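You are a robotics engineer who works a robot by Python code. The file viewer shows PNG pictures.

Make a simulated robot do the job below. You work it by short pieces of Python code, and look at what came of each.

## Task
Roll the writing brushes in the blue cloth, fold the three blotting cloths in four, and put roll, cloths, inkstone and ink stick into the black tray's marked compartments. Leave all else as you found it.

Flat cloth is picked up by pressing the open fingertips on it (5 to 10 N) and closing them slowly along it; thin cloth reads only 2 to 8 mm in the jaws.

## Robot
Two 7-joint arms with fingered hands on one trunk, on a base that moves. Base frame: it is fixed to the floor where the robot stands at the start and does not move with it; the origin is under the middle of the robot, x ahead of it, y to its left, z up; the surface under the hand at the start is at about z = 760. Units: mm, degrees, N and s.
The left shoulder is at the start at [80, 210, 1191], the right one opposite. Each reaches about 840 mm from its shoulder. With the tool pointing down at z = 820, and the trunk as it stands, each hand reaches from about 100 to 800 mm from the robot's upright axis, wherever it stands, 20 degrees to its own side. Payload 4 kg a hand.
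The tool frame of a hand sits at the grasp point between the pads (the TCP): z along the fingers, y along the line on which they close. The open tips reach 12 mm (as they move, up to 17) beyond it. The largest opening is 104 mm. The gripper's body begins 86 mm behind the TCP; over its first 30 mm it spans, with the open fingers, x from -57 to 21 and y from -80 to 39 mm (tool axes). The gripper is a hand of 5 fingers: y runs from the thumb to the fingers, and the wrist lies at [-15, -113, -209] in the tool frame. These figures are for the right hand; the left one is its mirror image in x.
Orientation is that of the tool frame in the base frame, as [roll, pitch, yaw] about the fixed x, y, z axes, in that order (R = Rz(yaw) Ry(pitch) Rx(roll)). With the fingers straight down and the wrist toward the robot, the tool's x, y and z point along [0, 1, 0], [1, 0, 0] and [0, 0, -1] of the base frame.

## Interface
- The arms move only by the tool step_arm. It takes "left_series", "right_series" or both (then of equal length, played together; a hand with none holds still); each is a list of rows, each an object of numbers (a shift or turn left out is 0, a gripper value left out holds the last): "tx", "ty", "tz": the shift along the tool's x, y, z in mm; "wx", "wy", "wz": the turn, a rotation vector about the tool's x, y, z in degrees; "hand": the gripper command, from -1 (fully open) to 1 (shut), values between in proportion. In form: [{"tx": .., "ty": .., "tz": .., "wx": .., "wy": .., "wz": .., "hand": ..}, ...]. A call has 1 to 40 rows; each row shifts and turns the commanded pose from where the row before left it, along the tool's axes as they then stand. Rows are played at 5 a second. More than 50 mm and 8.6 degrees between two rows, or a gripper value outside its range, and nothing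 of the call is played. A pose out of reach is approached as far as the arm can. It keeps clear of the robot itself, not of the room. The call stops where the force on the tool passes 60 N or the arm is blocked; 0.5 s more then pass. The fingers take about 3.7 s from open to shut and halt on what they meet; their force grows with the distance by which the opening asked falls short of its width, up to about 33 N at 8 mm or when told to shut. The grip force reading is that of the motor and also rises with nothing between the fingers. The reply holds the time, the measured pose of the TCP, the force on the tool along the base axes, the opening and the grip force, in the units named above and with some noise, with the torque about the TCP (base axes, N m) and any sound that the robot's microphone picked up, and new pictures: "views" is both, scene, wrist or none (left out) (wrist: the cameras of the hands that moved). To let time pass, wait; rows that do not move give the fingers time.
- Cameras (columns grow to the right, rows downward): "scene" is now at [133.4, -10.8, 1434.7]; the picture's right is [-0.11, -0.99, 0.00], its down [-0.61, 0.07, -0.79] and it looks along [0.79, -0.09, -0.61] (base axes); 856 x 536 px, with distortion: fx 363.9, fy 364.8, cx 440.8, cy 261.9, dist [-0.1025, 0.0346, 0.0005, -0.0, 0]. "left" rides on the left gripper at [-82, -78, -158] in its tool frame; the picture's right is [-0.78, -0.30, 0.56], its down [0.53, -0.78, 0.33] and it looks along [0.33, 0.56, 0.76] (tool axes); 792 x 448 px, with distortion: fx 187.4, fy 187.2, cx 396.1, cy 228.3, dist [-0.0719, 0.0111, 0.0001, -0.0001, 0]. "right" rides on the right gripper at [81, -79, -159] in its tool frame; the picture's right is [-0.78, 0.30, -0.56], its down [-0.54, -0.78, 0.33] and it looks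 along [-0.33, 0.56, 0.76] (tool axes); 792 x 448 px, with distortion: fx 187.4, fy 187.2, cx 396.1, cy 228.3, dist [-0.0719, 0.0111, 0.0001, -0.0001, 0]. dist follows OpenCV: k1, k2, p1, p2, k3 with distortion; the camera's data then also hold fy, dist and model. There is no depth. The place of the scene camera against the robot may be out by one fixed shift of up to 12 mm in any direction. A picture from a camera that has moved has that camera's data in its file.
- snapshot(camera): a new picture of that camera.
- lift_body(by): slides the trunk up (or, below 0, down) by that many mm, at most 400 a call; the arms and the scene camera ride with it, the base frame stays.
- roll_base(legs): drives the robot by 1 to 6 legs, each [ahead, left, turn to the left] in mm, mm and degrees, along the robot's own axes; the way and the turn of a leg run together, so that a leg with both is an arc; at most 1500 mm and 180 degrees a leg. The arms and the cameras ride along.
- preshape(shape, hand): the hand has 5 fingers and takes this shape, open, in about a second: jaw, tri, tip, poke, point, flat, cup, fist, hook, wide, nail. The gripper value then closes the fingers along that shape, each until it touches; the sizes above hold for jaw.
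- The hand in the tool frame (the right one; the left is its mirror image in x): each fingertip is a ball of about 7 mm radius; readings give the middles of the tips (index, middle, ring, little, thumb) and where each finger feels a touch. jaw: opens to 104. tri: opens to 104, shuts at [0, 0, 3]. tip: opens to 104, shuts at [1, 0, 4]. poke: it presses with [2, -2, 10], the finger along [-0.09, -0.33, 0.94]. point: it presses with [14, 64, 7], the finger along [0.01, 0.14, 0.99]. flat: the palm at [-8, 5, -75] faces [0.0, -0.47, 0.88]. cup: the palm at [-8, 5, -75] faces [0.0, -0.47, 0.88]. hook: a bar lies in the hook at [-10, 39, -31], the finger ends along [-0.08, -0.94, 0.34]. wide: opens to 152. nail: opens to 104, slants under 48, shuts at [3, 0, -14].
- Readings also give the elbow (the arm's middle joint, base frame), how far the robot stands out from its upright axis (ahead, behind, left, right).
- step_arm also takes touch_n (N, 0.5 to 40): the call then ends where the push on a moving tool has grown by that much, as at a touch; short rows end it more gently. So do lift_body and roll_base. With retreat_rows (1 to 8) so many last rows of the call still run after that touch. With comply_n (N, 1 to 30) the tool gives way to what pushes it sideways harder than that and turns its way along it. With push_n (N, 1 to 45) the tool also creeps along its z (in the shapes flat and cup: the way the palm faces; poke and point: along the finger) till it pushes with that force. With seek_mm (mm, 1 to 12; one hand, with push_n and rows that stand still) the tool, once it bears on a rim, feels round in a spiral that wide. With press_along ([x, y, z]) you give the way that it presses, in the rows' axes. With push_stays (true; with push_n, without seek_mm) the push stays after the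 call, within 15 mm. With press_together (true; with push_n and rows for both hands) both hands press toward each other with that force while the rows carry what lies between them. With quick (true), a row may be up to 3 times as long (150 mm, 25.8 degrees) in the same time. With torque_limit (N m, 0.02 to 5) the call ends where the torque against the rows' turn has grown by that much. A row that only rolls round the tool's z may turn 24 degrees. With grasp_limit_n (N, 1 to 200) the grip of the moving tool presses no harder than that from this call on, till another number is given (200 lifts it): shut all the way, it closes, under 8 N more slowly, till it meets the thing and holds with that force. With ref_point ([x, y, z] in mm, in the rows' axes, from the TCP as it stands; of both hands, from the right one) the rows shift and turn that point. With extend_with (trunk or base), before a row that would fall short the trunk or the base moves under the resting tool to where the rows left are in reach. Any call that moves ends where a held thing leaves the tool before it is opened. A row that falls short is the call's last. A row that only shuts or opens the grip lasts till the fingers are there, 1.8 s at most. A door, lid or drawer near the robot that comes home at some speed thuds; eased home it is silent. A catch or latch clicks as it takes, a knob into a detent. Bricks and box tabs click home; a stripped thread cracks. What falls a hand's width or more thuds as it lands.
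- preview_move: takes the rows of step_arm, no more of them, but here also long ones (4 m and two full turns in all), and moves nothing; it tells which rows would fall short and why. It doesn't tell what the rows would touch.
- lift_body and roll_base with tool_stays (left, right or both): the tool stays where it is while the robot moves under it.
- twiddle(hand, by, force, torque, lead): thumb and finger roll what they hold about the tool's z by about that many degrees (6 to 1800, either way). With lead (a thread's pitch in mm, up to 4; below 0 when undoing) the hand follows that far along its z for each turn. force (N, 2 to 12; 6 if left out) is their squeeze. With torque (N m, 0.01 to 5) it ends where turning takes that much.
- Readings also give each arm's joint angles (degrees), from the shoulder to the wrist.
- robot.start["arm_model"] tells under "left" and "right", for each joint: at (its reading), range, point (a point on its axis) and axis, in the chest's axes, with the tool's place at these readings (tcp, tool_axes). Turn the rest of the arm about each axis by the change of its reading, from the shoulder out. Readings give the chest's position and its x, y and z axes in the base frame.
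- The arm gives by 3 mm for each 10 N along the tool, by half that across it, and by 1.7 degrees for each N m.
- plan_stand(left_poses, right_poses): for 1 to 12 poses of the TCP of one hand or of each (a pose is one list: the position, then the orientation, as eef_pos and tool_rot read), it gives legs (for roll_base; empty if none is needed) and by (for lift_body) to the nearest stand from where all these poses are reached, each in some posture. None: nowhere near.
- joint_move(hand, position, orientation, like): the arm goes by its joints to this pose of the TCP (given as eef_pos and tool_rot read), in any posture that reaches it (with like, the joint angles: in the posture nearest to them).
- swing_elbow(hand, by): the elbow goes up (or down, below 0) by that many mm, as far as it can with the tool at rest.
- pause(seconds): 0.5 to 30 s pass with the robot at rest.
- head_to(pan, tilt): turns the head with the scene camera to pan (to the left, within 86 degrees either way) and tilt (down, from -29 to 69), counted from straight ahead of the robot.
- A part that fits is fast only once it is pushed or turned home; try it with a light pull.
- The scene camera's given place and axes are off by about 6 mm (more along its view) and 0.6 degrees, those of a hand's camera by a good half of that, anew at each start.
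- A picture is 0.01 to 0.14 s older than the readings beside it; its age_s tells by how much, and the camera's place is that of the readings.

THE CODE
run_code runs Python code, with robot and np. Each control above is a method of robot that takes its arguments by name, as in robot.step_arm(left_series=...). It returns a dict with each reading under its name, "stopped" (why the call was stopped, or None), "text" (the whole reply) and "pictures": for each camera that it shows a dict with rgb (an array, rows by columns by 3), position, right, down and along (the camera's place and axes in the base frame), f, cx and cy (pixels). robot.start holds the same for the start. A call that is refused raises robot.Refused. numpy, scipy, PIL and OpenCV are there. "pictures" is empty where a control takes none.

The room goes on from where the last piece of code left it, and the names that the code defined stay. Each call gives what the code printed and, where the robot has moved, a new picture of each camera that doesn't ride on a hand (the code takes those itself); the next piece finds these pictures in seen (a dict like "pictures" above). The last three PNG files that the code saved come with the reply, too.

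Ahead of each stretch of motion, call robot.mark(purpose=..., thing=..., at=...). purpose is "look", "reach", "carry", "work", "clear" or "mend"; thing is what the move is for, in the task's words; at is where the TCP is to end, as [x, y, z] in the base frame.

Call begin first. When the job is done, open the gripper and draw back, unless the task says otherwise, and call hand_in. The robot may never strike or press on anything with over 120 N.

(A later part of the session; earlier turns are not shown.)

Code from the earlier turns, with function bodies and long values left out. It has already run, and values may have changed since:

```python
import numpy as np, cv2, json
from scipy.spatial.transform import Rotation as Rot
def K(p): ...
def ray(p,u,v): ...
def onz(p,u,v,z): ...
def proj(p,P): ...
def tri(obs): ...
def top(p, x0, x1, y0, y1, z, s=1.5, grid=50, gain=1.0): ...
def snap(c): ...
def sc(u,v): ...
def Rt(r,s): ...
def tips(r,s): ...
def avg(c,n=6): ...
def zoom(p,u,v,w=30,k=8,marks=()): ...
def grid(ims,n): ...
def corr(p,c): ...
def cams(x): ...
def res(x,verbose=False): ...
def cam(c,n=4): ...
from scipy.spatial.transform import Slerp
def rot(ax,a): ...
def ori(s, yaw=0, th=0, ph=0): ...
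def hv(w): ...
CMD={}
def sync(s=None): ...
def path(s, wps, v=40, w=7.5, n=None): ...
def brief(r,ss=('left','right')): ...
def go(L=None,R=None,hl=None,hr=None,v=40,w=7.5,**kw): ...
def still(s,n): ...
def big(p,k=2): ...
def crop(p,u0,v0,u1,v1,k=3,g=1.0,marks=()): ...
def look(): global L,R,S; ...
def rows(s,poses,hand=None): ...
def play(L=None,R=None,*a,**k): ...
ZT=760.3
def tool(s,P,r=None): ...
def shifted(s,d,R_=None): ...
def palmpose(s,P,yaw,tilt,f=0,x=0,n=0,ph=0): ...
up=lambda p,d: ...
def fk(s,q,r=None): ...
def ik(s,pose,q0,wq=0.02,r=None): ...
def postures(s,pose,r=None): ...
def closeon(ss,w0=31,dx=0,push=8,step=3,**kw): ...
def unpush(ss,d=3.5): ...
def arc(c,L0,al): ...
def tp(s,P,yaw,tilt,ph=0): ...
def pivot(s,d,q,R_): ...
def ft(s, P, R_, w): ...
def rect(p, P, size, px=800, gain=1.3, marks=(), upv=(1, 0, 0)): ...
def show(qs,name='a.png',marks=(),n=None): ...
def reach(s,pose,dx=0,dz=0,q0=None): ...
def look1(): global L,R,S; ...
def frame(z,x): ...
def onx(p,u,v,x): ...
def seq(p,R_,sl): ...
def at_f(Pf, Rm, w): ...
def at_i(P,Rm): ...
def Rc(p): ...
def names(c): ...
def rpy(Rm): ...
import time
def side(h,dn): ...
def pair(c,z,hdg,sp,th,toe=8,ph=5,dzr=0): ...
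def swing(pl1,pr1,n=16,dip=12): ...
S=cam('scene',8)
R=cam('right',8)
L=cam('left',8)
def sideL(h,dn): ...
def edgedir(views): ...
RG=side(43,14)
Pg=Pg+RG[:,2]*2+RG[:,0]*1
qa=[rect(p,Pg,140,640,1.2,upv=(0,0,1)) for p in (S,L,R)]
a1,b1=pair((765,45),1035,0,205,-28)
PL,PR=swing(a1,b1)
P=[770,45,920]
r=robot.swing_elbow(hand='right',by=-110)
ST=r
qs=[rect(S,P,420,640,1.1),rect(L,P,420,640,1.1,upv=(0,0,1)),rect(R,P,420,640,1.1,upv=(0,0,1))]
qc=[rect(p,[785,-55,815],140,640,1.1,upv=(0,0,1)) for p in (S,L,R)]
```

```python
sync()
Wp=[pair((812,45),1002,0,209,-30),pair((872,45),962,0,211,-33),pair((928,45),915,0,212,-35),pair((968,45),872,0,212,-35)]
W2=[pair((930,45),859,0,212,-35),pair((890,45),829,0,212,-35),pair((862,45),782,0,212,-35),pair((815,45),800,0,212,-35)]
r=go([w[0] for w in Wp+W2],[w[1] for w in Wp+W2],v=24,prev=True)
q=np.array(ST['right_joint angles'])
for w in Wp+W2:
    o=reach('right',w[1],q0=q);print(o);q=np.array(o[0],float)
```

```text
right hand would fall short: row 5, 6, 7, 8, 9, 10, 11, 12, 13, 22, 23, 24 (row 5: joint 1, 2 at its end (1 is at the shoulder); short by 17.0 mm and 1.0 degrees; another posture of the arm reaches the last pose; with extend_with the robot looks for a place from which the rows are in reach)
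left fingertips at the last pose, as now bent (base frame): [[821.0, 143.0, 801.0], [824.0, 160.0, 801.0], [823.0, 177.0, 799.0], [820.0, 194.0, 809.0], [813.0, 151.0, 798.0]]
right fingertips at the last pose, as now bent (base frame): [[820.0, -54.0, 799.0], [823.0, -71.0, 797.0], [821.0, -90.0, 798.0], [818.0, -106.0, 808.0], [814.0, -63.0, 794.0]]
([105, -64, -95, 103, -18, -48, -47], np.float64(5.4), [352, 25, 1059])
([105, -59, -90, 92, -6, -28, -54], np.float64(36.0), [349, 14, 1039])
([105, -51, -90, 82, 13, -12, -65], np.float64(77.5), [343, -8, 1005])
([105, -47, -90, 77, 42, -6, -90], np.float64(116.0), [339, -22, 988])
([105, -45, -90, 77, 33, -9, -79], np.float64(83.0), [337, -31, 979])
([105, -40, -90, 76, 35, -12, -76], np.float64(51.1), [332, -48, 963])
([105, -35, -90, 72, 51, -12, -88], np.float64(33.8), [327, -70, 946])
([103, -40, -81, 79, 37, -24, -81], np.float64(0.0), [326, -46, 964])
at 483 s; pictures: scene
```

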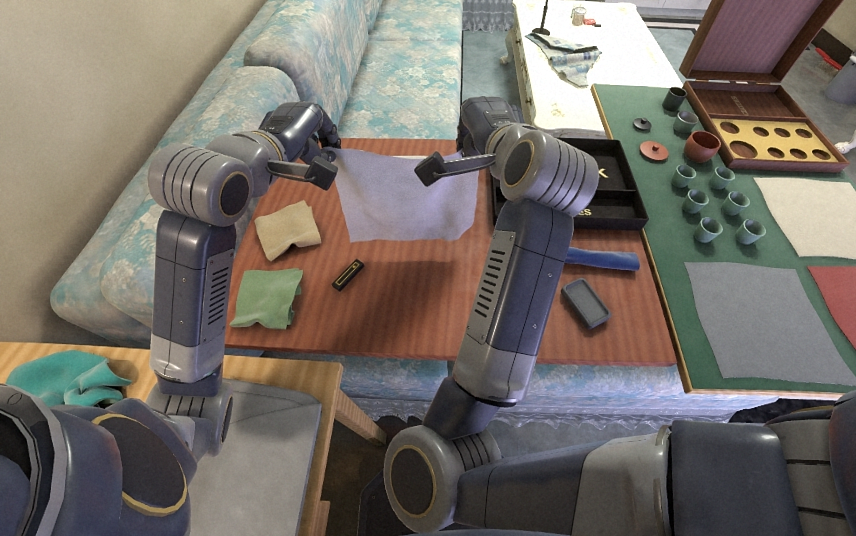

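```python
import io,contextlib
def pv(Ws,v=24):
    with contextlib.redirect_stdout(io.StringIO()):
        r=go([w[0] for w in Ws],[w[1] for w in Ws],v=v,prev=True)
    return r['text'].split('\n')[0][:170]
def wr(p,s='right'): return p[0]+p[1]@np.array([-15 if s=='right' else 15,-113,-209])
E0=fk('right',np.array([0,0,0,90,0,0,0.]))[2][3];print(E0)
for c,z,th in (((745,45),1035,-55),((720,45),1035,-55),((720,0),1035,-50),((700,0),1035,-45),((740,-30),1035,-55),((700,-40),1035,-55),((740,20),1035,-65)):
    X=pair(c,z,0,205,th);print(c,th,np.linalg.norm(wr(X[1])-E0).round(),pv([X,pair((765,45),1035,0,205,-35)]+Wp,v=35))
```

```text
[ 281.23419331 -240.18605375  891.8889064 ]
(745, 45) -55 313.0 right hand would fall short: row 11, 12, 13, 14, 15, 16, 17, 18 (row 11: joint 1, 2 at its end (1 is at the shoulder); short by 22.0 mm and 0.0 degrees; another posture o
(720, 45) -55 295.0 right hand would fall short: row 11, 12, 13, 14, 15, 16, 17, 18 (row 11: joint 1, 2 at its end (1 is at the shoulder); short by 22.0 mm and 0.0 degrees; another posture o
(720, 0) -50 295.0 right hand would fall short: row 9, 10, 11, 12, 13, 14, 15, 16 (row 9: joint 1, 2 at its end (1 is at the shoulder); short by 12.0 mm and 0.0 degrees; another posture of 
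(700, 0) -45 298.0 right hand would fall short: row 9, 10, 11, 12, 13, 14, 15, 16 (row 9: joint 1, 2 at its end (1 is at the shoulder); short by 19.0 mm and 0.0 degrees; another posture of 
(740, -30) -55 290.0 right hand would fall short: row 11, 12, 13, 14, 15, 16, 17, 18 (row 11: joint 1, 2 at its end (1 is at the shoulder); short by 22.0 mm and 0.0 degrees; another posture o
(700, -40) -55 257.0 right hand would fall short: row 11, 12, 13, 14, 15, 16, 17, 18 (row 11: joint 1, 2 at its end (1 is at the shoulder); short by 16.0 mm and 0.0 degrees; another posture o
(740, 20) -65 279.0 right hand would fall short: row 14, 15, 16, 17, 18, 19, 20, 21 (row 14: joint 1, 2 at its end (1 is at the shoulder); short by 23.0 mm and 1.0 degrees; another posture o
at 483 s; pictures: scene
```

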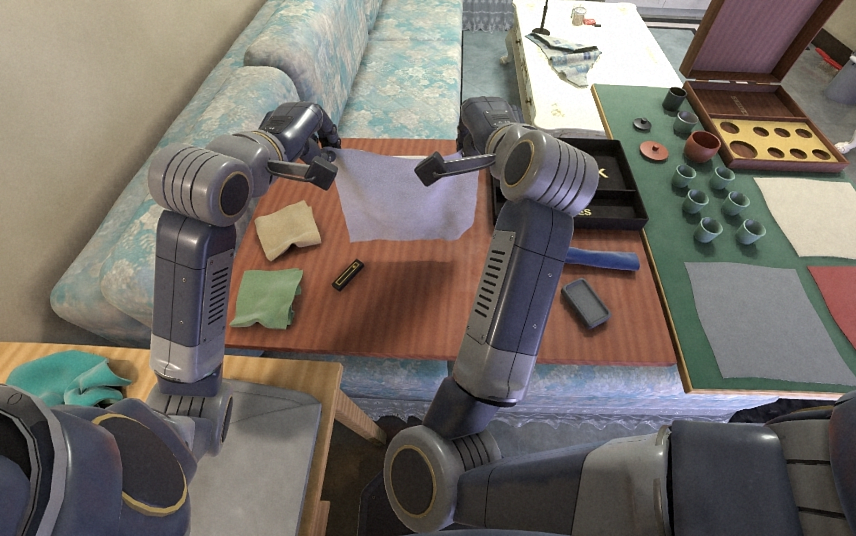

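```python
q0=np.array(ST['right_joint angles']);pl=np.array(ST['left_eef_pos'])
def dev(q0,q1,pl):
    o=[fk('right',q0+(q1-q0)*t) for t in np.linspace(0,1,21)]
    P=np.array([a[0] for a in o]);d=np.linalg.norm(P-pl,axis=1)
    ang=max(np.degrees(Rot.from_matrix(a[1]@o[0][1].T).magnitude()) for a in o)
    return 'dist',d.min().round(),d.max().round(),'mid',(P[10]-P[0]).round(),'ang',round(ang)
for s0 in ([-20,30,-10,113,-10,-85,20],[20,40,-50,113,20,-85,10],[50,50,-70,113,40,-80,0],[70,70,-90,113,60,-70,0]):
    q1,e_=ik('right',CMD['right'],np.array(s0,float));print(q1.round(),round(e_,1),fk('right',q1)[2][3].round(),dev(q0,q1,pl))
print()
for c,z,th in (((720,45),1035,-55),((735,45),1035,-55),((745,45),1030,-58)):
    X=pair(c,z,0,205,th)
    for j2 in (-30,-15,0,15,30):
        q1,e_=ik('right',X[1],np.array([90,j2,-100,115,0,-45,0.]),wq=0.2);print(c,th,q1.round(),round(e_,1),fk('right',q1)[2][3].round())
```

```text
[-17.  29.  -9. 112.  -9. -77.  17.] 0.0 [ 425. -206.  920.] ('dist', np.float64(195.0), np.float64(396.0), 'mid', array([-137.,  -77., -241.]), 'ang', 33)
[ 13.  38. -46. 112.  -1. -79.  35.] 0.0 [ 466. -293.  946.] ('dist', np.float64(195.0), np.float64(356.0), 'mid', array([-119.,  -45., -219.]), 'ang', 26)
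[ 23.  47. -61. 112.   5. -79.  46.] 0.0 [ 490. -338.  980.] ('dist', np.float64(194.0), np.float64(346.0), 'mid', array([-112.,  -40., -211.]), 'ang', 24)
[ 29.  59. -74. 112.  11. -77.  60.] 0.0 [ 514. -380. 1033.] ('dist', np.float64(194.0), np.float64(343.0), 'mid', array([-107.,  -39., -208.]), 'ang', 23)

(720, 45) -55 [ 64. -23. -82. 121. -11. -25. -10.] 1.9 [ 232. -142.  916.]
(720, 45) -55 [ 64. -21. -83. 121. -13. -25.  -6.] 2.0 [ 235. -151.  912.]
(720, 45) -55 [ 63. -19. -84. 121. -16. -26.  -2.] 2.4 [ 240. -162.  908.]
(720, 45) -55 [  80.    0. -110.  122.  -33.  -35.   30.] 4.1 [ 284. -251.  892.]
(720, 45) -55 [  80.    1. -111.  122.  -33.  -35.   31.] 3.8 [ 285. -254.  892.]
(735, 45) -55 [ 72. -20. -90. 119. -11. -26.  -7.] 1.5 [ 250. -148.  910.]
(735, 45) -55 [ 72. -18. -91. 119. -14. -26.  -2.] 1.7 [ 255. -160.  906.]
(735, 45) -55 [ 73. -15. -94. 119. -18. -27.   4.] 2.1 [ 261. -175.  901.]
(735, 45) -55 [ 75. -11. -98. 119. -22. -29.  11.] 2.5 [ 269. -195.  896.]
(735, 45) -55 [  79.   -7. -103.  119.  -25.  -30.   17.] 2.6 [ 276. -211.  894.]
(745, 45) -58 [ 72. -19. -89. 116.  -9. -19.  -8.] 1.6 [ 252. -156.  908.]
(745, 45) -58 [ 72. -17. -89. 116. -11. -20.  -4.] 1.8 [ 255. -163.  905.]
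(745, 45) -58 [ 72. -15. -90. 116. -14. -20.  -0.] 2.1 [ 258. -171.  903.]
(745, 45) -58 [ 72. -13. -92. 116. -17. -21.   5.] 2.5 [ 261. -181.  900.]
(745, 45) -58 [ 73. -11. -94. 116. -21. -22.  10.] 3.0 [ 267. -194.  897.]
at 483 s; pictures: none, as the robot has not moved
```

```python
X=pair((735,45),1035,0,205,-55)
robot.mark(purpose='mend',thing='white blotting cloth',at=X[1][0].round().tolist())
r=go([X[0]],[X[1]],v=24)
r=robot.swing_elbow(hand='right',by=-90);ST=r;brief(r,['right'])
```

```text
t 484.2 stopped: None
  left [734.8, 146.6, 1035.5] [124.8, 3.1, 77.8] F [2.5, 1.1, 0.6] open 2.4 grip 12.3 j [62, -7, -50, 124, 43, -38, -38] elb [265.0, 143.0, 895.0]
  right [735.1, -58.0, 1034.9] [124.6, -2.5, 102.0] F [1.6, 3.3, 1.4] open 0.0 grip 11.6 j [70, -25, -86, 119, -5, -24, -18] elb [240.0, -128.0, 919.0]
  | left joints allow a turn about the tool's z of: [290.0, -50.0]
  | right joints allow a turn about the tool's z of: [20.0, -50.0]
t 485.4 stopped: None
  right [735.6, -58.8, 1034.8] [124.8, -2.4, 101.8] F [1.1, 2.3, 1.6] open 0.0 grip 11.9 j [73, -8, -99, 119, -28, -29, 20] elb [272.0, -211.0, 894.0]
  | right hand out of reach, approached as far as the arm can: row 1
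at 485 s; pictures: scene
```

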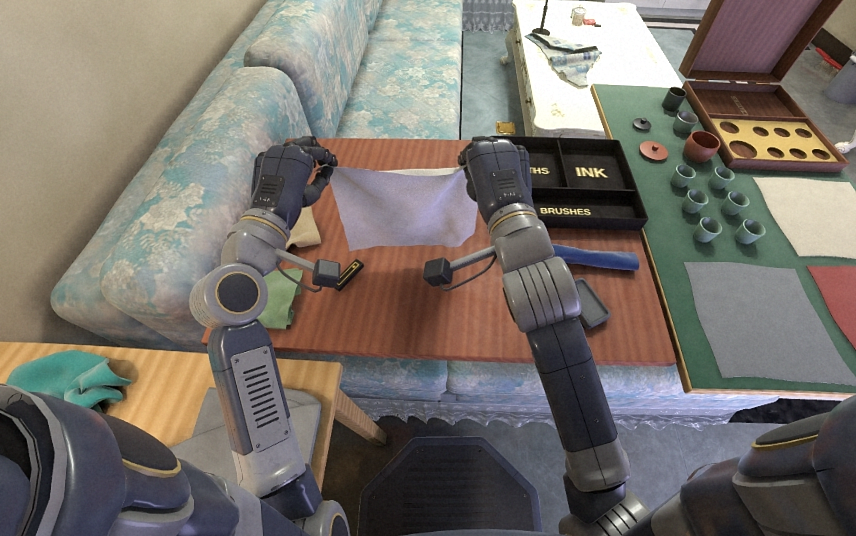

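```python
sync()
Wp=[pair((770,45),1026,0,208,-42),pair((815,45),1000,0,210,-36),pair((872,45),962,0,212,-35),pair((928,45),915,0,213,-35),pair((968,45),872,0,213,-35)]
t_=pv(Wp+W2);print(t_)
if 'every row' in t_:
    robot.mark(purpose='work',thing='white blotting cloth',at=Wp[-1][1][0].round().tolist())
    r=go([w[0] for w in Wp],[w[1] for w in Wp],v=24);look()
    grid([top(p,760,1020,-130,220,ZT+2,1.9,gain=1.1) for p in (S,L,R)],3).save('a.png')
    show([rect(p,[925,45,810],360,600,1.2) for p in (S,L,R)],'b.png')
```

```text
right hand would fall short: row 7, 8, 9, 10, 11, 12, 13, 14, 15, 24 (row 7: joint 1, 2 at its end (1 is at the shoulder); short by 4.0 mm and 0.0 degrees; another postur
at 486 s; pictures: scene
```

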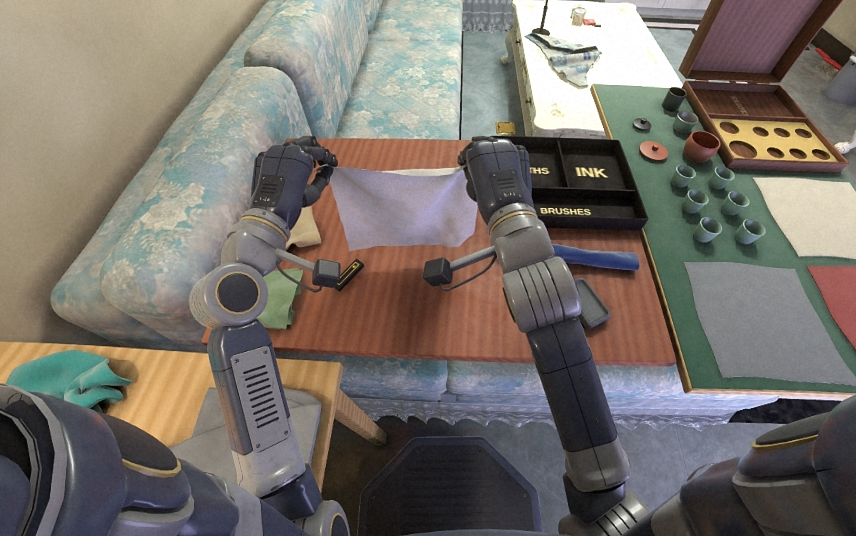

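```python
q0=np.array(ST['right_joint angles']);pl=np.array(ST['left_eef_pos'])
cands=[]
for s0 in ([70,8,-105,119,-40,-38,40],[60,12,-100,119,-45,-42,48],[50,15,-90,119,-45,-45,50],[30,10,-65,119,-40,-40,42],[60,22,-110,119,-50,-50,60]):
    q1,e_=ik('right',CMD['right'],np.array(s0,float));cands.append(q1);print(q1.round(),round(e_,1),fk('right',q1)[2][3].round(),dev(q0,q1,pl))
```

```text
[ 49.  14. -87. 119. -41. -42.  50.] 0.0 [ 333. -308.  900.] ('dist', np.float64(205.0), np.float64(207.0), 'mid', array([ -4.,  -0., -19.]), 'ang', 3)
[ 49.  16. -88. 119. -41. -43.  52.] 0.0 [ 340. -318.  904.] ('dist', np.float64(205.0), np.float64(207.0), 'mid', array([ -5.,   0., -20.]), 'ang', 3)
[ 49.  16. -88. 119. -41. -43.  52.] 0.0 [ 340. -317.  903.] ('dist', np.float64(205.0), np.float64(207.0), 'mid', array([ -5.,   0., -20.]), 'ang', 3)
[ 33.   4. -65. 119. -37. -35.  37.] 0.0 [ 302. -263.  892.] ('dist', np.float64(205.0), np.float64(208.0), 'mid', array([ -4.,  -2., -17.]), 'ang', 2)
[ 49.  26. -94. 119. -43. -50.  62.] 0.0 [ 373. -354.  923.] ('dist', np.float64(204.0), np.float64(207.0), 'mid', array([ -7.,   1., -28.]), 'ang', 5)
at 486 s; pictures: none, as the robot has not moved
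```

```python
r=robot.joint_move(hand='right',position=CMD['right'][0].tolist(),orientation=rpy(CMD['right'][1]),like=[45,14,-82,119,-41,-42,50]);ST=r;brief(r,['right']);sync()
t_=pv(Wp+W2);print(t_)
if 'every row' in t_:
    robot.mark(purpose='work',thing='white blotting cloth',at=Wp[-1][1][0].round().tolist())
    r=go([w[0] for w in Wp],[w[1] for w in Wp],v=24);look()
    grid([top(p,760,1020,-130,220,ZT+2,1.9,gain=1.1) for p in (S,L,R)],3).save('a.png')
    show([rect(p,[925,45,810],360,600,1.2) for p in (S,L,R)],'b.png')
```

```text
t 489.0 stopped: None
  right [735.6, -59.4, 1035.0] [124.9, -2.4, 101.9] F [2.0, 1.2, 2.6] open 0.0 grip 12.3 j [36, 69, -112, 119, -33, -78, 101] elb [519.0, -423.0, 1093.0]
every row is in reach
t 492.9 stopped: None
  left [968.7, 151.1, 872.2] [144.6, 4.0, 78.8] F [1.5, -0.5, -0.8] open 2.6 grip 12.4 j [29, 44, -52, 57, 33, -16, 4] elb [469.0, 290.0, 968.0]
  right [968.7, -61.3, 871.6] [144.8, -4.0, 100.7] F [0.5, 2.7, 1.7] open 0.0 grip 11.6 j [15, 66, -97, 53, -14, -29, 103] elb [563.0, -329.0, 1073.0]
  | left joints allow a turn about the tool's z of: [0.0, -130.0]
  | right joints allow a turn about the tool's z of: [90.0, -80.0]
at 493 s; pictures: scene, a.png, b.png
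```

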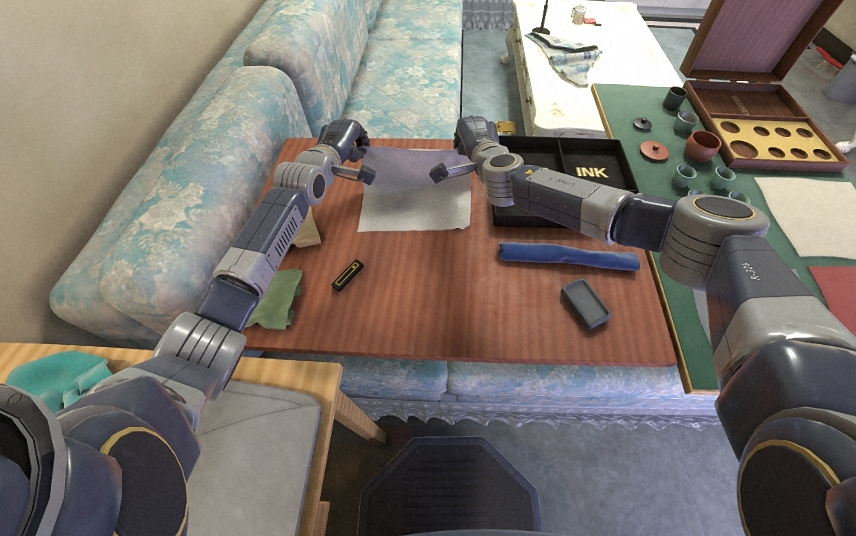

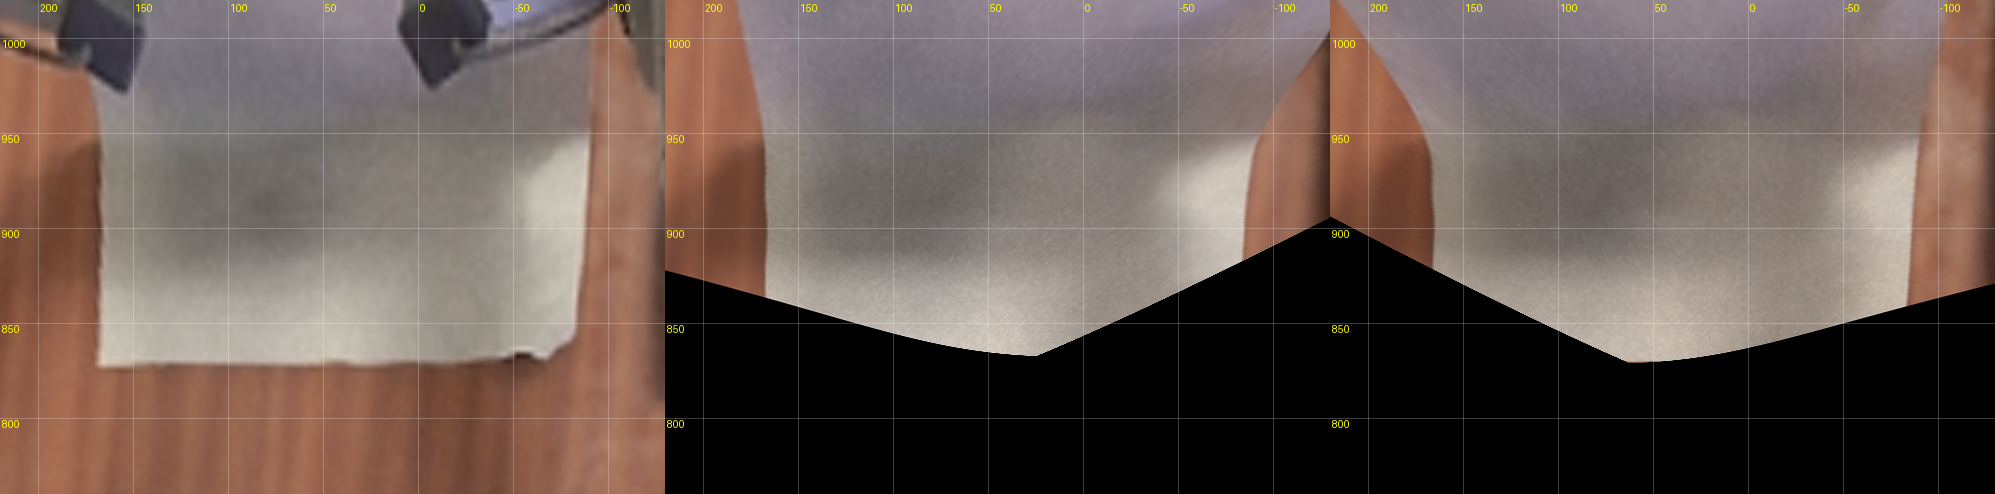

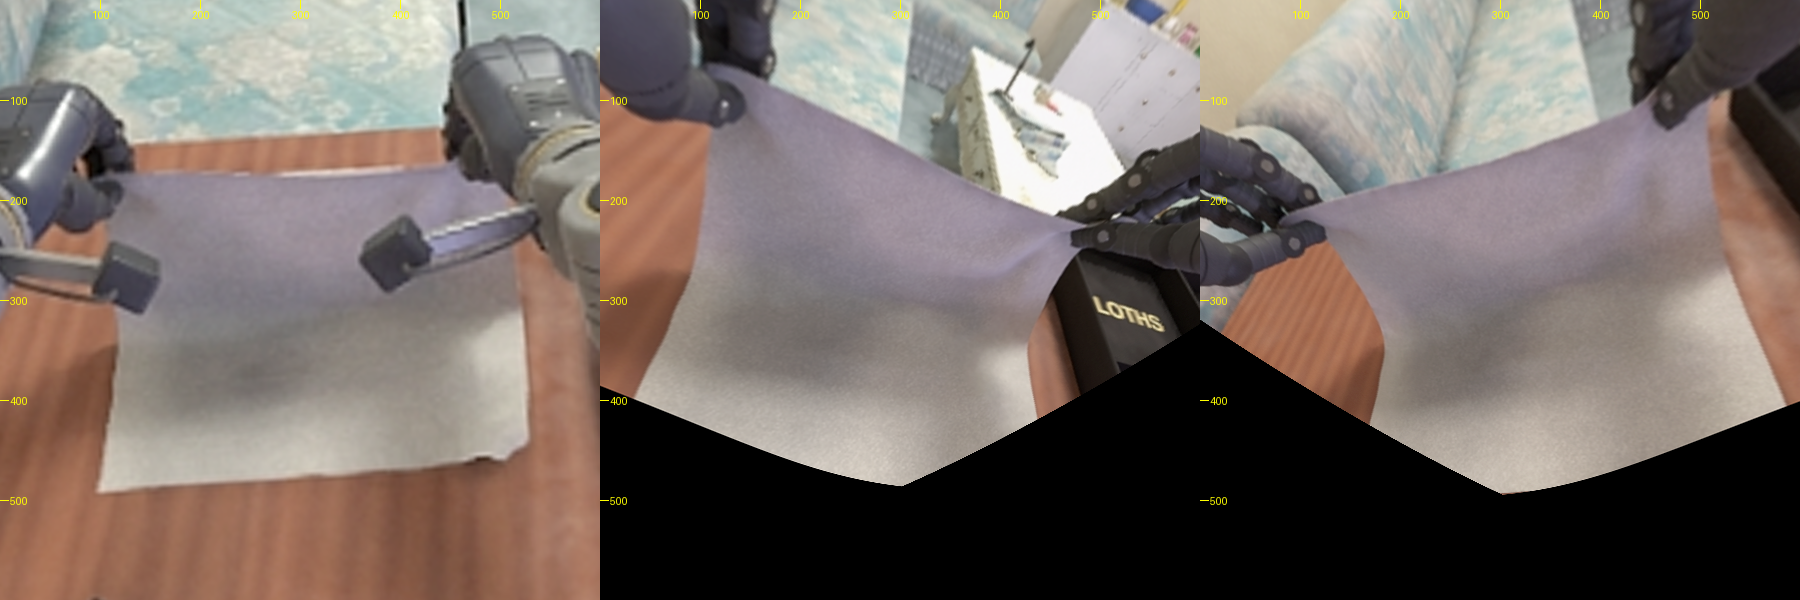

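```python
sync()
RL3=ori('left',-6,-35,4);RR3=ori('right',7,-35,4)
robot.mark(purpose='work',thing='white blotting cloth',at=[857,-61,781])
A=[([926,151,861],RL3),([881,152,831],RL3),([851,152,781],RL3)]
B=[([929,-61,861],RR3),([885,-61,831],RR3),([856,-61,781],RR3)]
r=play(path('left',A,n=12),path('right',B,n=12));look()
grid([top(p,760,1020,-130,220,ZT+4,1.9,gain=1.1) for p in (S,L,R)],3).save('a.png')
show([rect(p,[870,45,775],330,600,1.2) for p in (S,L,R)],'b.png')
```

```text
t 496.4 stopped: None
  left [850.8, 153.1, 781.7] [145.1, 3.4, 82.0] F [2.4, -0.8, -0.1] open 2.6 grip 12.5 j [47, 17, -57, 74, 22, -12, -4] elb [344.0, 249.0, 903.0]
  right [855.5, -60.7, 781.4] [145.0, -3.6, 99.3] F [0.9, 1.6, 2.7] open 0.0 grip 11.9 j [25, 50, -104, 68, -36, -42, 111] elb [503.0, -356.0, 1002.0]
  | left joints allow a turn about the tool's z of: [310.0, 0.0]
  | right joints allow a turn about the tool's z of: [140.0, -40.0]
at 496 s; pictures: scene, a.png, b.png
```

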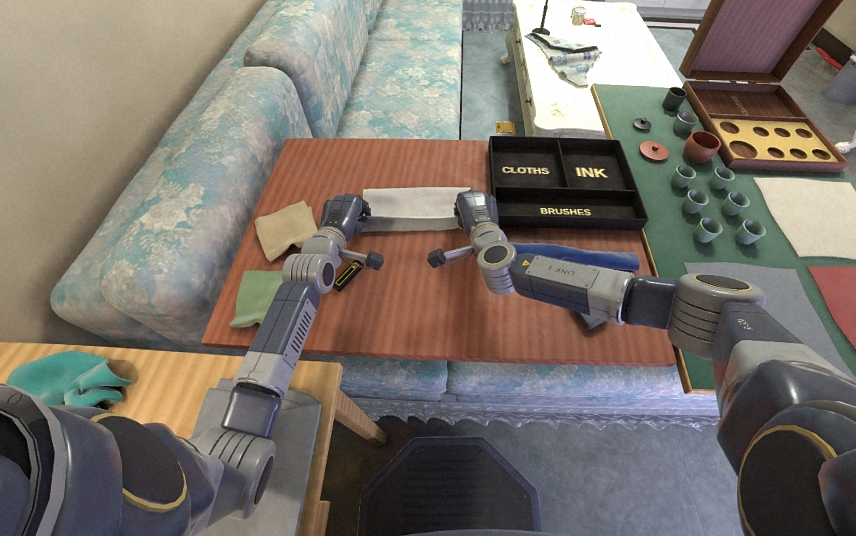

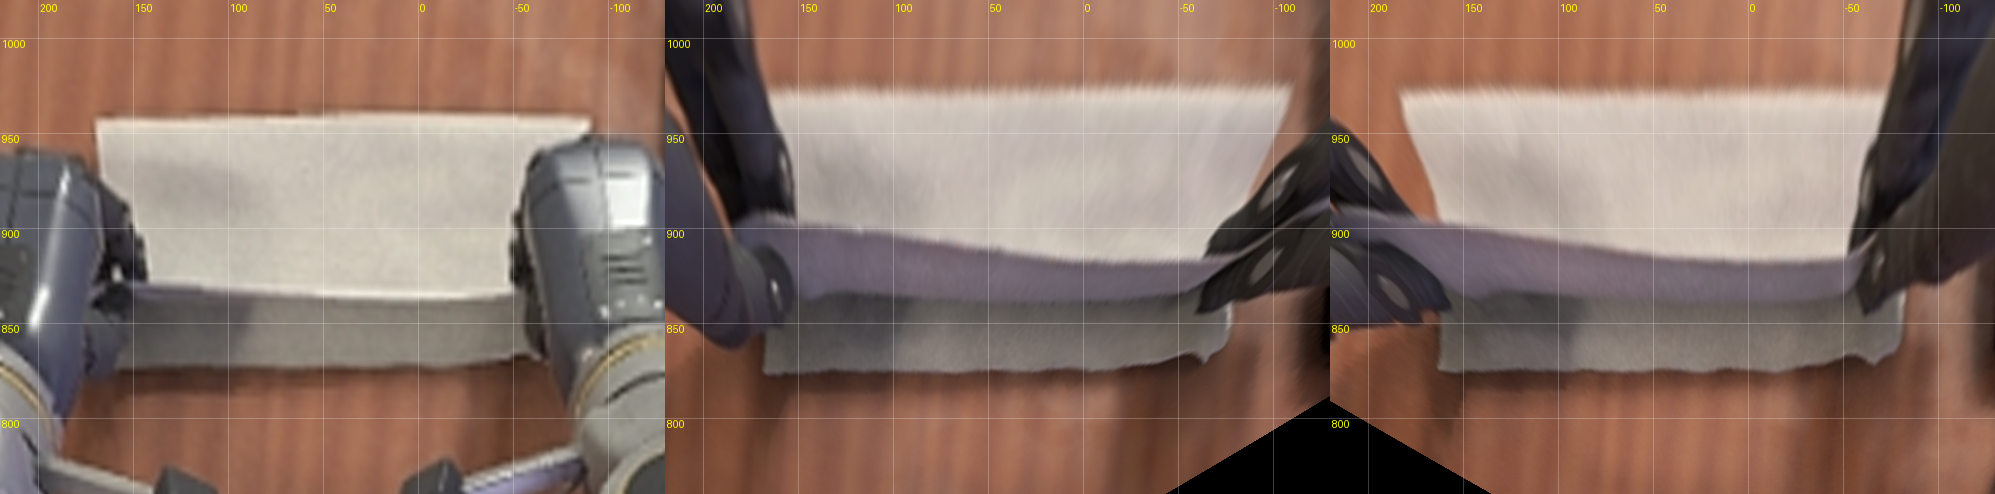

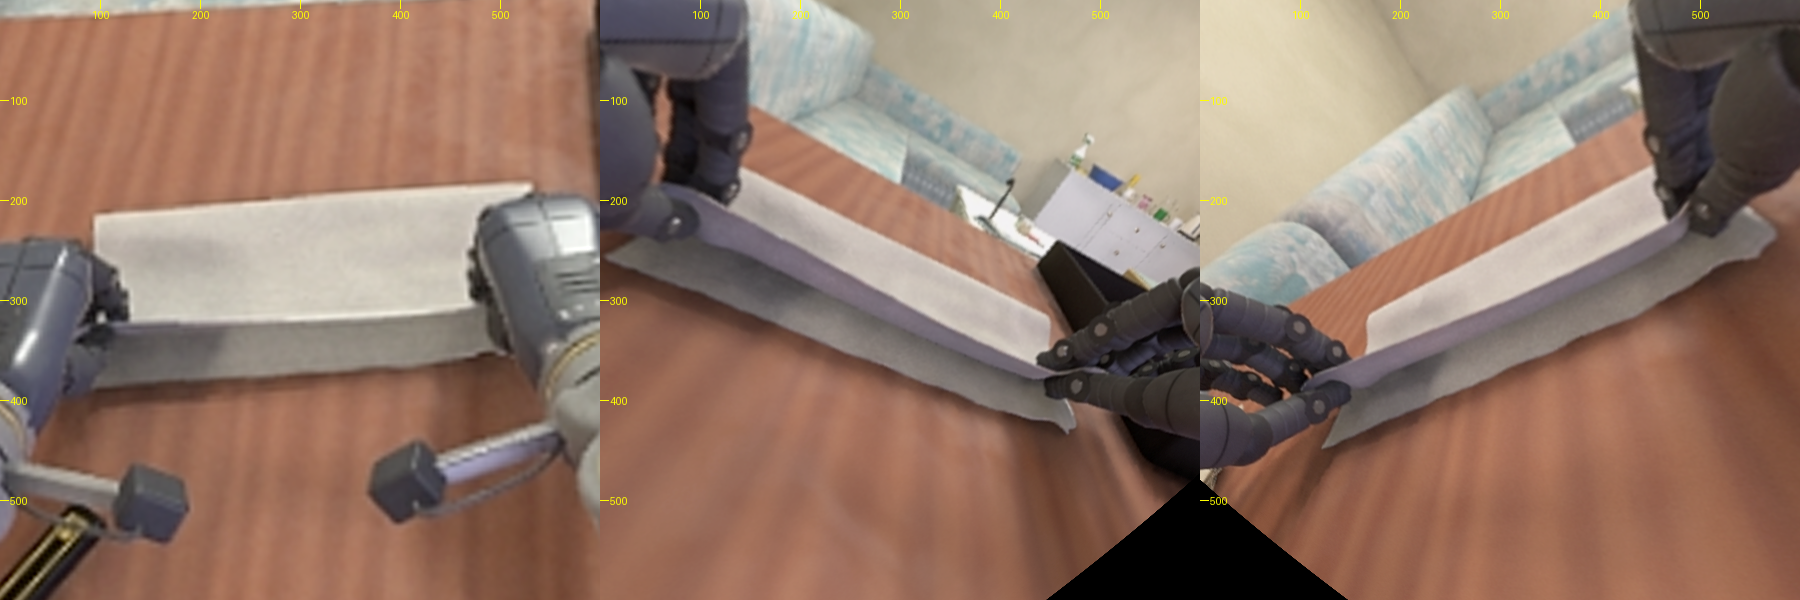

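```python
ee=np.array([-1.,0,0])
pl,pr=CMD['left'][0].copy(),CMD['right'][0].copy()
st=((4,-1),(8,-3),(9,-2),(9,0),(12,1),(19,1),(28,1),(37,4),(44,14),(48,32))
h=[1,1,hv(8),hv(15),hv(18),hv(18),hv(18),hv(20),hv(24),hv(30)]
robot.mark(purpose='clear',thing='white blotting cloth',at=(pr+ee*48+[0,0,32]).round().tolist())
r=play([(pl+ee*a+[0,0,z],RL3) for a,z in st],[(pr+ee*a+[0,0,z],RR3) for a,z in st],h,h);look()
grid([top(p,760,1020,-130,220,ZT+4,1.9,gain=1.1) for p in (S,L,R)],3).save('a.png')
show([rect(p,[880,45,770],330,600,1.2) for p in (S,L,R)],'b.png')
```

```text
t 499.2 stopped: None
  left [803.1, 152.6, 813.8] [145.1, 3.4, 82.0] F [2.0, 0.7, 0.4] open 30.2 grip 0.1 j [70, 7, -71, 89, 27, -21, -18] elb [294.0, 213.0, 893.0]
  right [807.9, -62.0, 812.8] [145.0, -3.6, 99.3] F [1.1, 0.8, 0.7] open 30.4 grip 0.0 j [33, 50, -109, 83, -32, -51, 104] elb [488.0, -384.0, 1004.0]
  | left joints allow a turn about the tool's z of: [30.0, 0.0]
  | right joints allow a turn about the tool's z of: [200.0, -330.0]
at 499 s; pictures: scene, a.png, b.png
```

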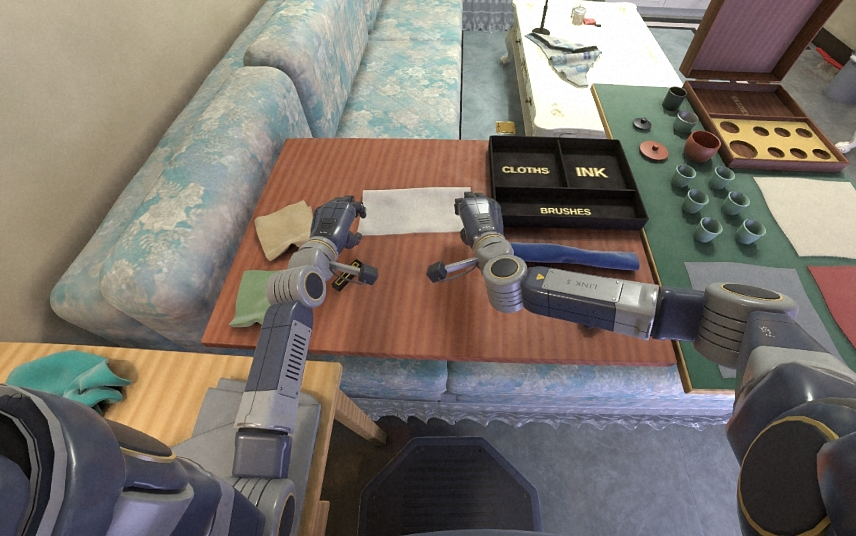

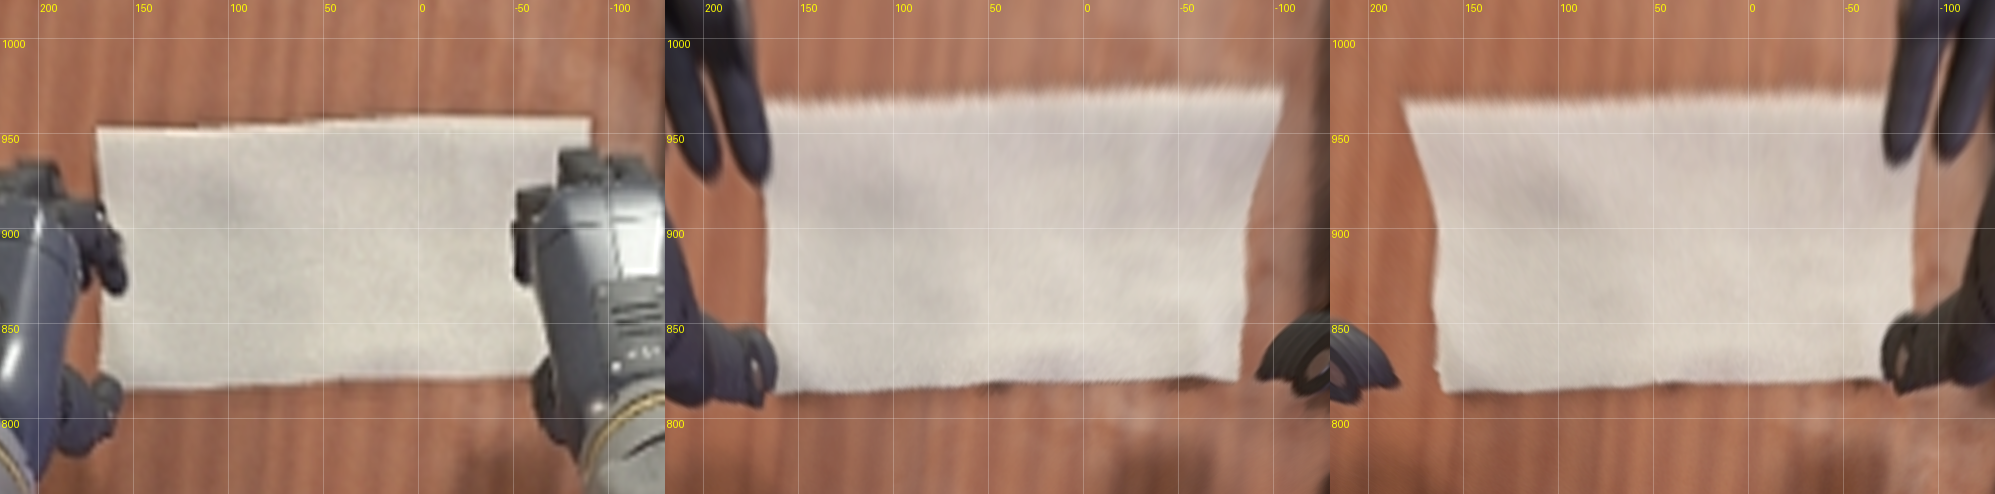

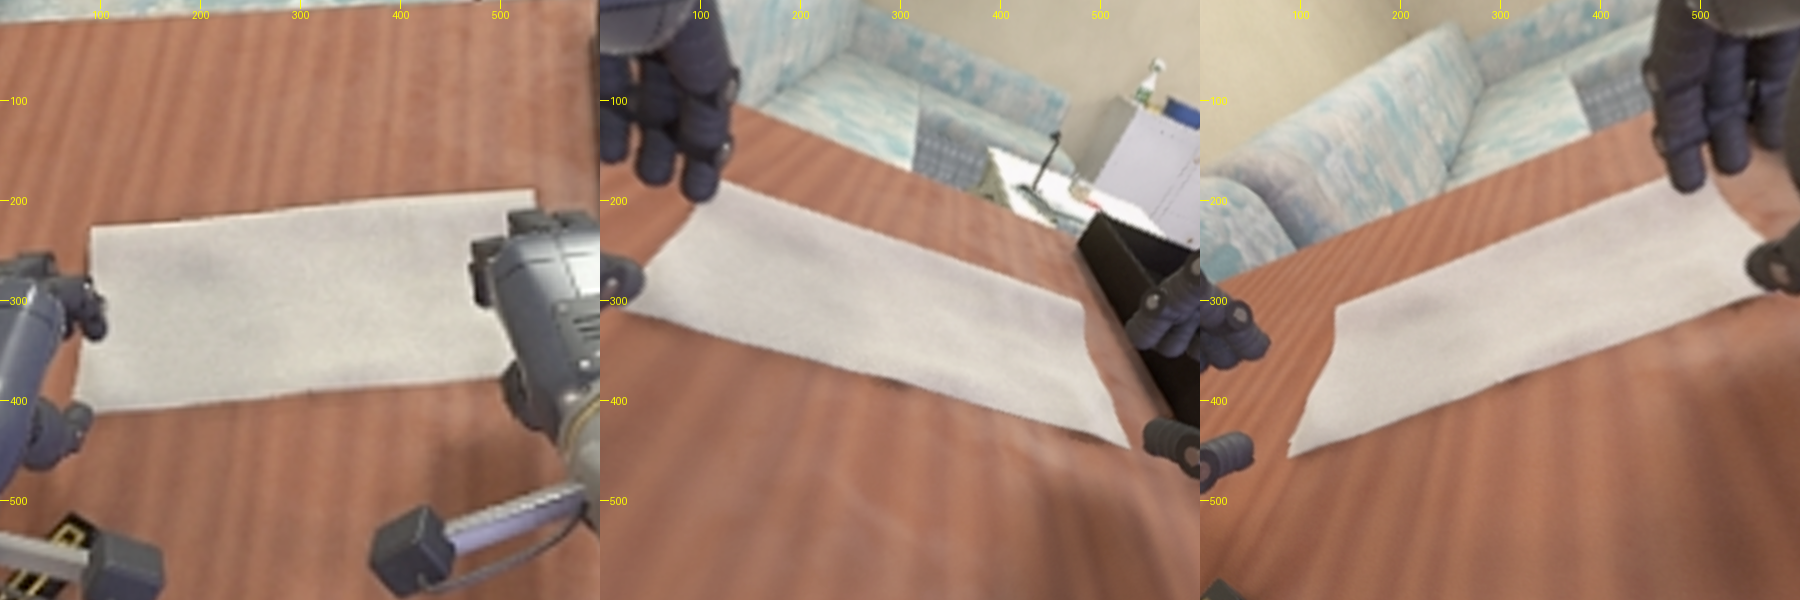

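```python
RLt=ori('left',-6,-24,3);RRt=ori('right',7,-24,3)
def at_t(Pt,Rm,w): return np.array(Pt,float)-Rm@np.array([0,-(w/2+7.5),2.2])
robot.mark(purpose='work',thing='white blotting cloth',at=at_t([773,-82,769],RRt,30).round().tolist())
th=[(815,0,797),(833,0,785),(841,0,774),(842,0,769),(842,0,768.5),(835,-3,768.5),(820,-9,768.5),(802,-15,768.5),(785,-20,768.5),(775,-22,768.5),(773,-22,770),(773,-22,780),(775,-22,800)]
sL=Slerp([0,1],Rot.from_matrix(np.array([RL3,RLt])));sR=Slerp([0,1],Rot.from_matrix(np.array([RR3,RRt])))
P=[];Q=[]
for i,(x_,y_,z_) in enumerate(th):
    t=min(1,(i+1)/3);a=sL(t).as_matrix();b=sR(t).as_matrix()
    P.append((at_t([x_-2,146+y_,z_],a,30),a));Q.append((at_t([x_,-60+y_,z_],b,30),b))
r=play(P,Q,hv(30),hv(30))
RC2=ori('left',-89,-1.0,1.5)
robot.mark(purpose='reach',thing='white blotting cloth',at=[812,19,805])
A=[([795,95,845],ori('left',-35,-10,2)),([812,19,812],RC2)];B=[([780,-150,880],ori('right',15,-24,2)),([760,-215,905],ori('right',30,-24,0))]
r=go(A,B,hv(60),hv(30),v=35,prev=True)
if 'every row' in r['text']: r=go(A,B,hv(60),hv(30),v=35)
look()
grid([top(p,700,960,-140,210,765,1.9,gain=1.1) for p in (S,L,R)],3).save('a.png')
```

```text
t 502.7 stopped: None
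  left [791.9, 122.1, 811.5] [156.1, 2.8, 82.7] F [1.4, 0.9, 0.4] open 30.0 grip 0.1 j [50, 10, -59, 93, 7, -37, 6] elb [316.0, 223.0, 896.0]
  right [793.5, -80.4, 811.5] [156.2, -2.8, 98.5] F [1.5, 0.6, 1.1] open 30.8 grip 0.2 j [34, 57, -109, 88, -10, -52, 92] elb [500.0, -400.0, 1033.1]
  | left joints allow a turn about the tool's z of: [210.0, -180.0]
  | right joints allow a turn about the tool's z of: [150.0, -340.0]
every row is in reach
left fingertips at the last pose, as now bent (base frame): [[806.0, -3.0, 809.0], [823.0, -2.0, 808.0], [840.0, -3.0, 812.0], [856.0, -4.0, 823.0], [811.0, 43.0, 809.0]]
right fingertips at the last pose, as now bent (base frame): [[776.0, -199.0, 910.0], [784.0, -214.0, 910.0], [792.0, -229.0, 914.0], [796.0, -243.0, 926.0], [743.0, -225.0, 893.0]]
t 506.9 stopped: None
  left [812.3, 19.5, 812.0] [179.2, 1.7, 1.0] F [0.9, 0.6, 0.1] open 59.2 grip 0.0 j [12, 61, -56, 37, 84, -75, -77] elb [549.0, 248.0, 1036.0]
  right [760.2, -214.6, 905.0] [156.0, -0.3, 120.1] F [0.0, 1.0, 0.9] open 30.8 grip 0.0 j [64, 86, -118, 103, 5, -11, 80] elb [415.0, -519.0, 1181.0]
  | left joints allow a turn about the tool's z of: [20.0, -180.0]
  | right joints allow a turn about the tool's z of: [160.0, -210.0]
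at 507 s; pictures: scene, a.png
```

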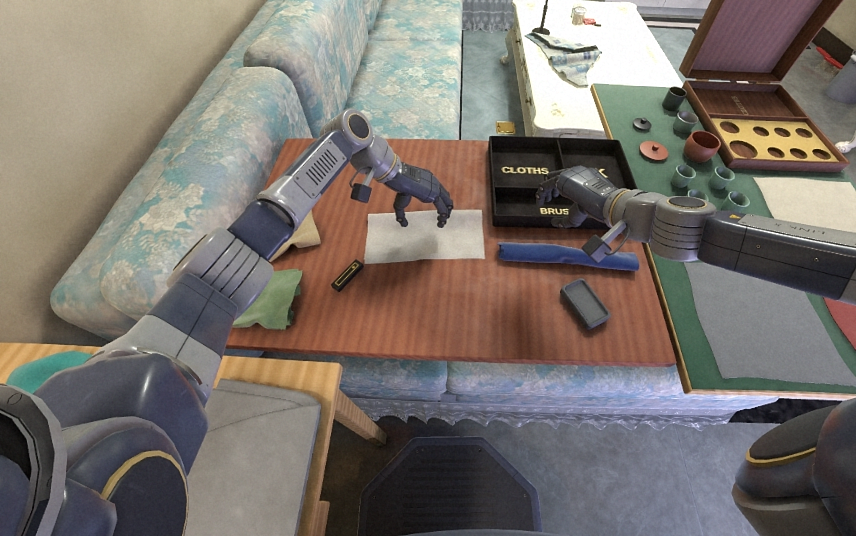

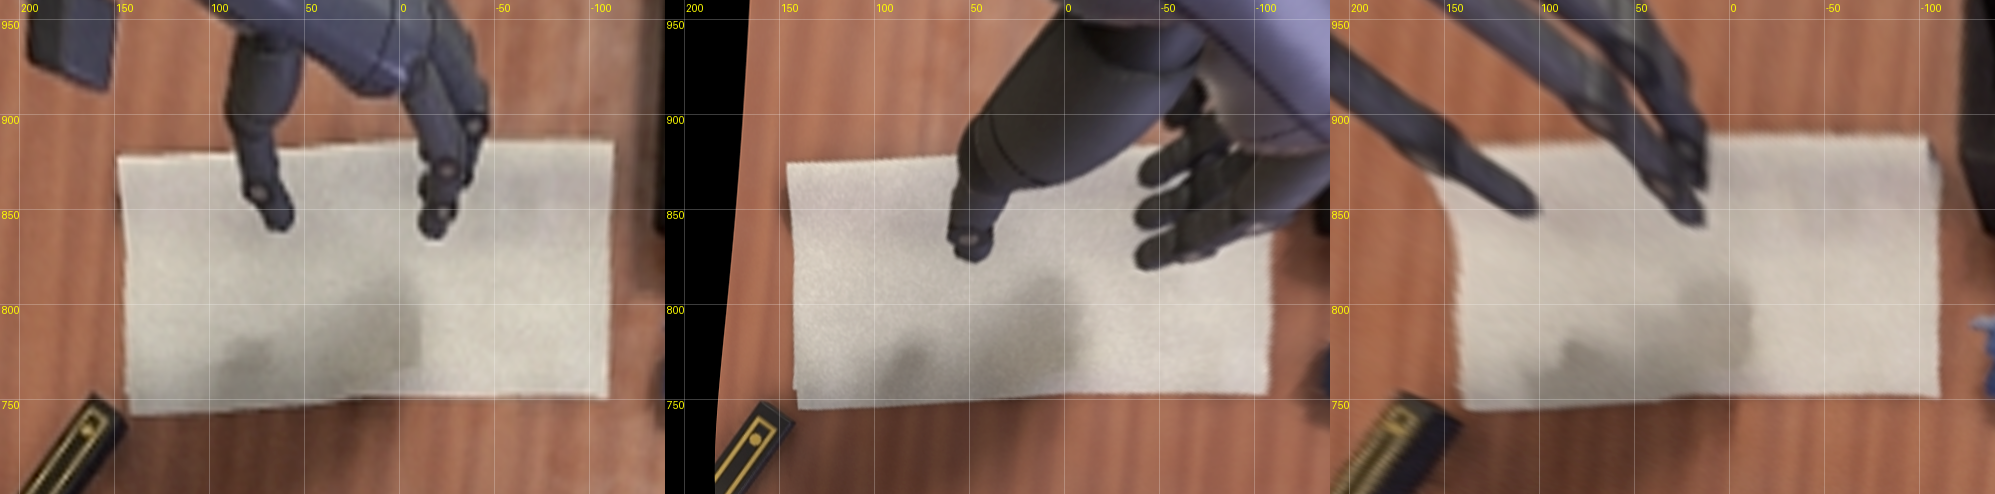

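```python
RC2=ori('left',-88,-1.0,1.5)
robot.mark(purpose='work',thing='white blotting cloth',at=[804,18,773])
r=go([([805,18,790],RC2),([804,18,777],RC2)],None,hv(60),v=16)
r=play(still('left',4),None,hv(60),push_n=9);unpush(['left'])
r=closeon(['left'],58,push=9,step=5);look();print(np.round(tips(r,'left'),1))
grid([top(p,700,960,-140,210,765,1.9,gain=1.1) for p in (S,L,R)],3).save('a.png')
show([rect(p,[810,18,775],260,600,1.2) for p in (S,L,R)],'b.png')
```

```text
t 507.9 stopped: None
  left [803.7, 18.9, 776.5] [179.1, 1.9, 2.2] F [0.5, 0.1, 0.3] open 59.2 grip 0.0 j [12, 58, -58, 36, 85, -71, -78] elb [541.0, 247.0, 1022.0]
  | left joints allow a turn about the tool's z of: [20.0, -180.0]
t 508.9 stopped: None
  left [804.2, 17.5, 772.8] [179.2, 1.7, 2.2] F [-0.7, 0.2, 11.2] open 59.6 grip 0.0 j [11, 58, -58, 35, 85, -70, -79] elb [542.0, 244.0, 1022.0]
  | left_mean force: [-0.1, 0.02, 5.75]
  | right_mean force: [0.18, 1.25, 0.68]
  | left joints allow a turn about the tool's z of: [20.0, -170.0]
t 512.6 stopped: None
  left [804.6, 16.4, 771.5] [178.5, 1.7, 2.2] F [1.0, 0.0, 9.6] open 12.8 grip 11.5 j [11, 58, -58, 34, 86, -70, -80] elb [541.0, 243.0, 1021.0]
  | left_mean force: [0.4, -0.27, 8.53]
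  | right_mean force: [0.29, 1.2, 0.53]
  | left joints allow a turn about the tool's z of: [20.0, -170.0]
[[799.1   4.8 769.1]
 [815.2   3.7 769. ]
 [832.6   7.2 770.5]
 [848.6   6.7 782.6]
 [803.9  20.1 770.7]]
at 513 s; pictures: scene, a.png, b.png
```

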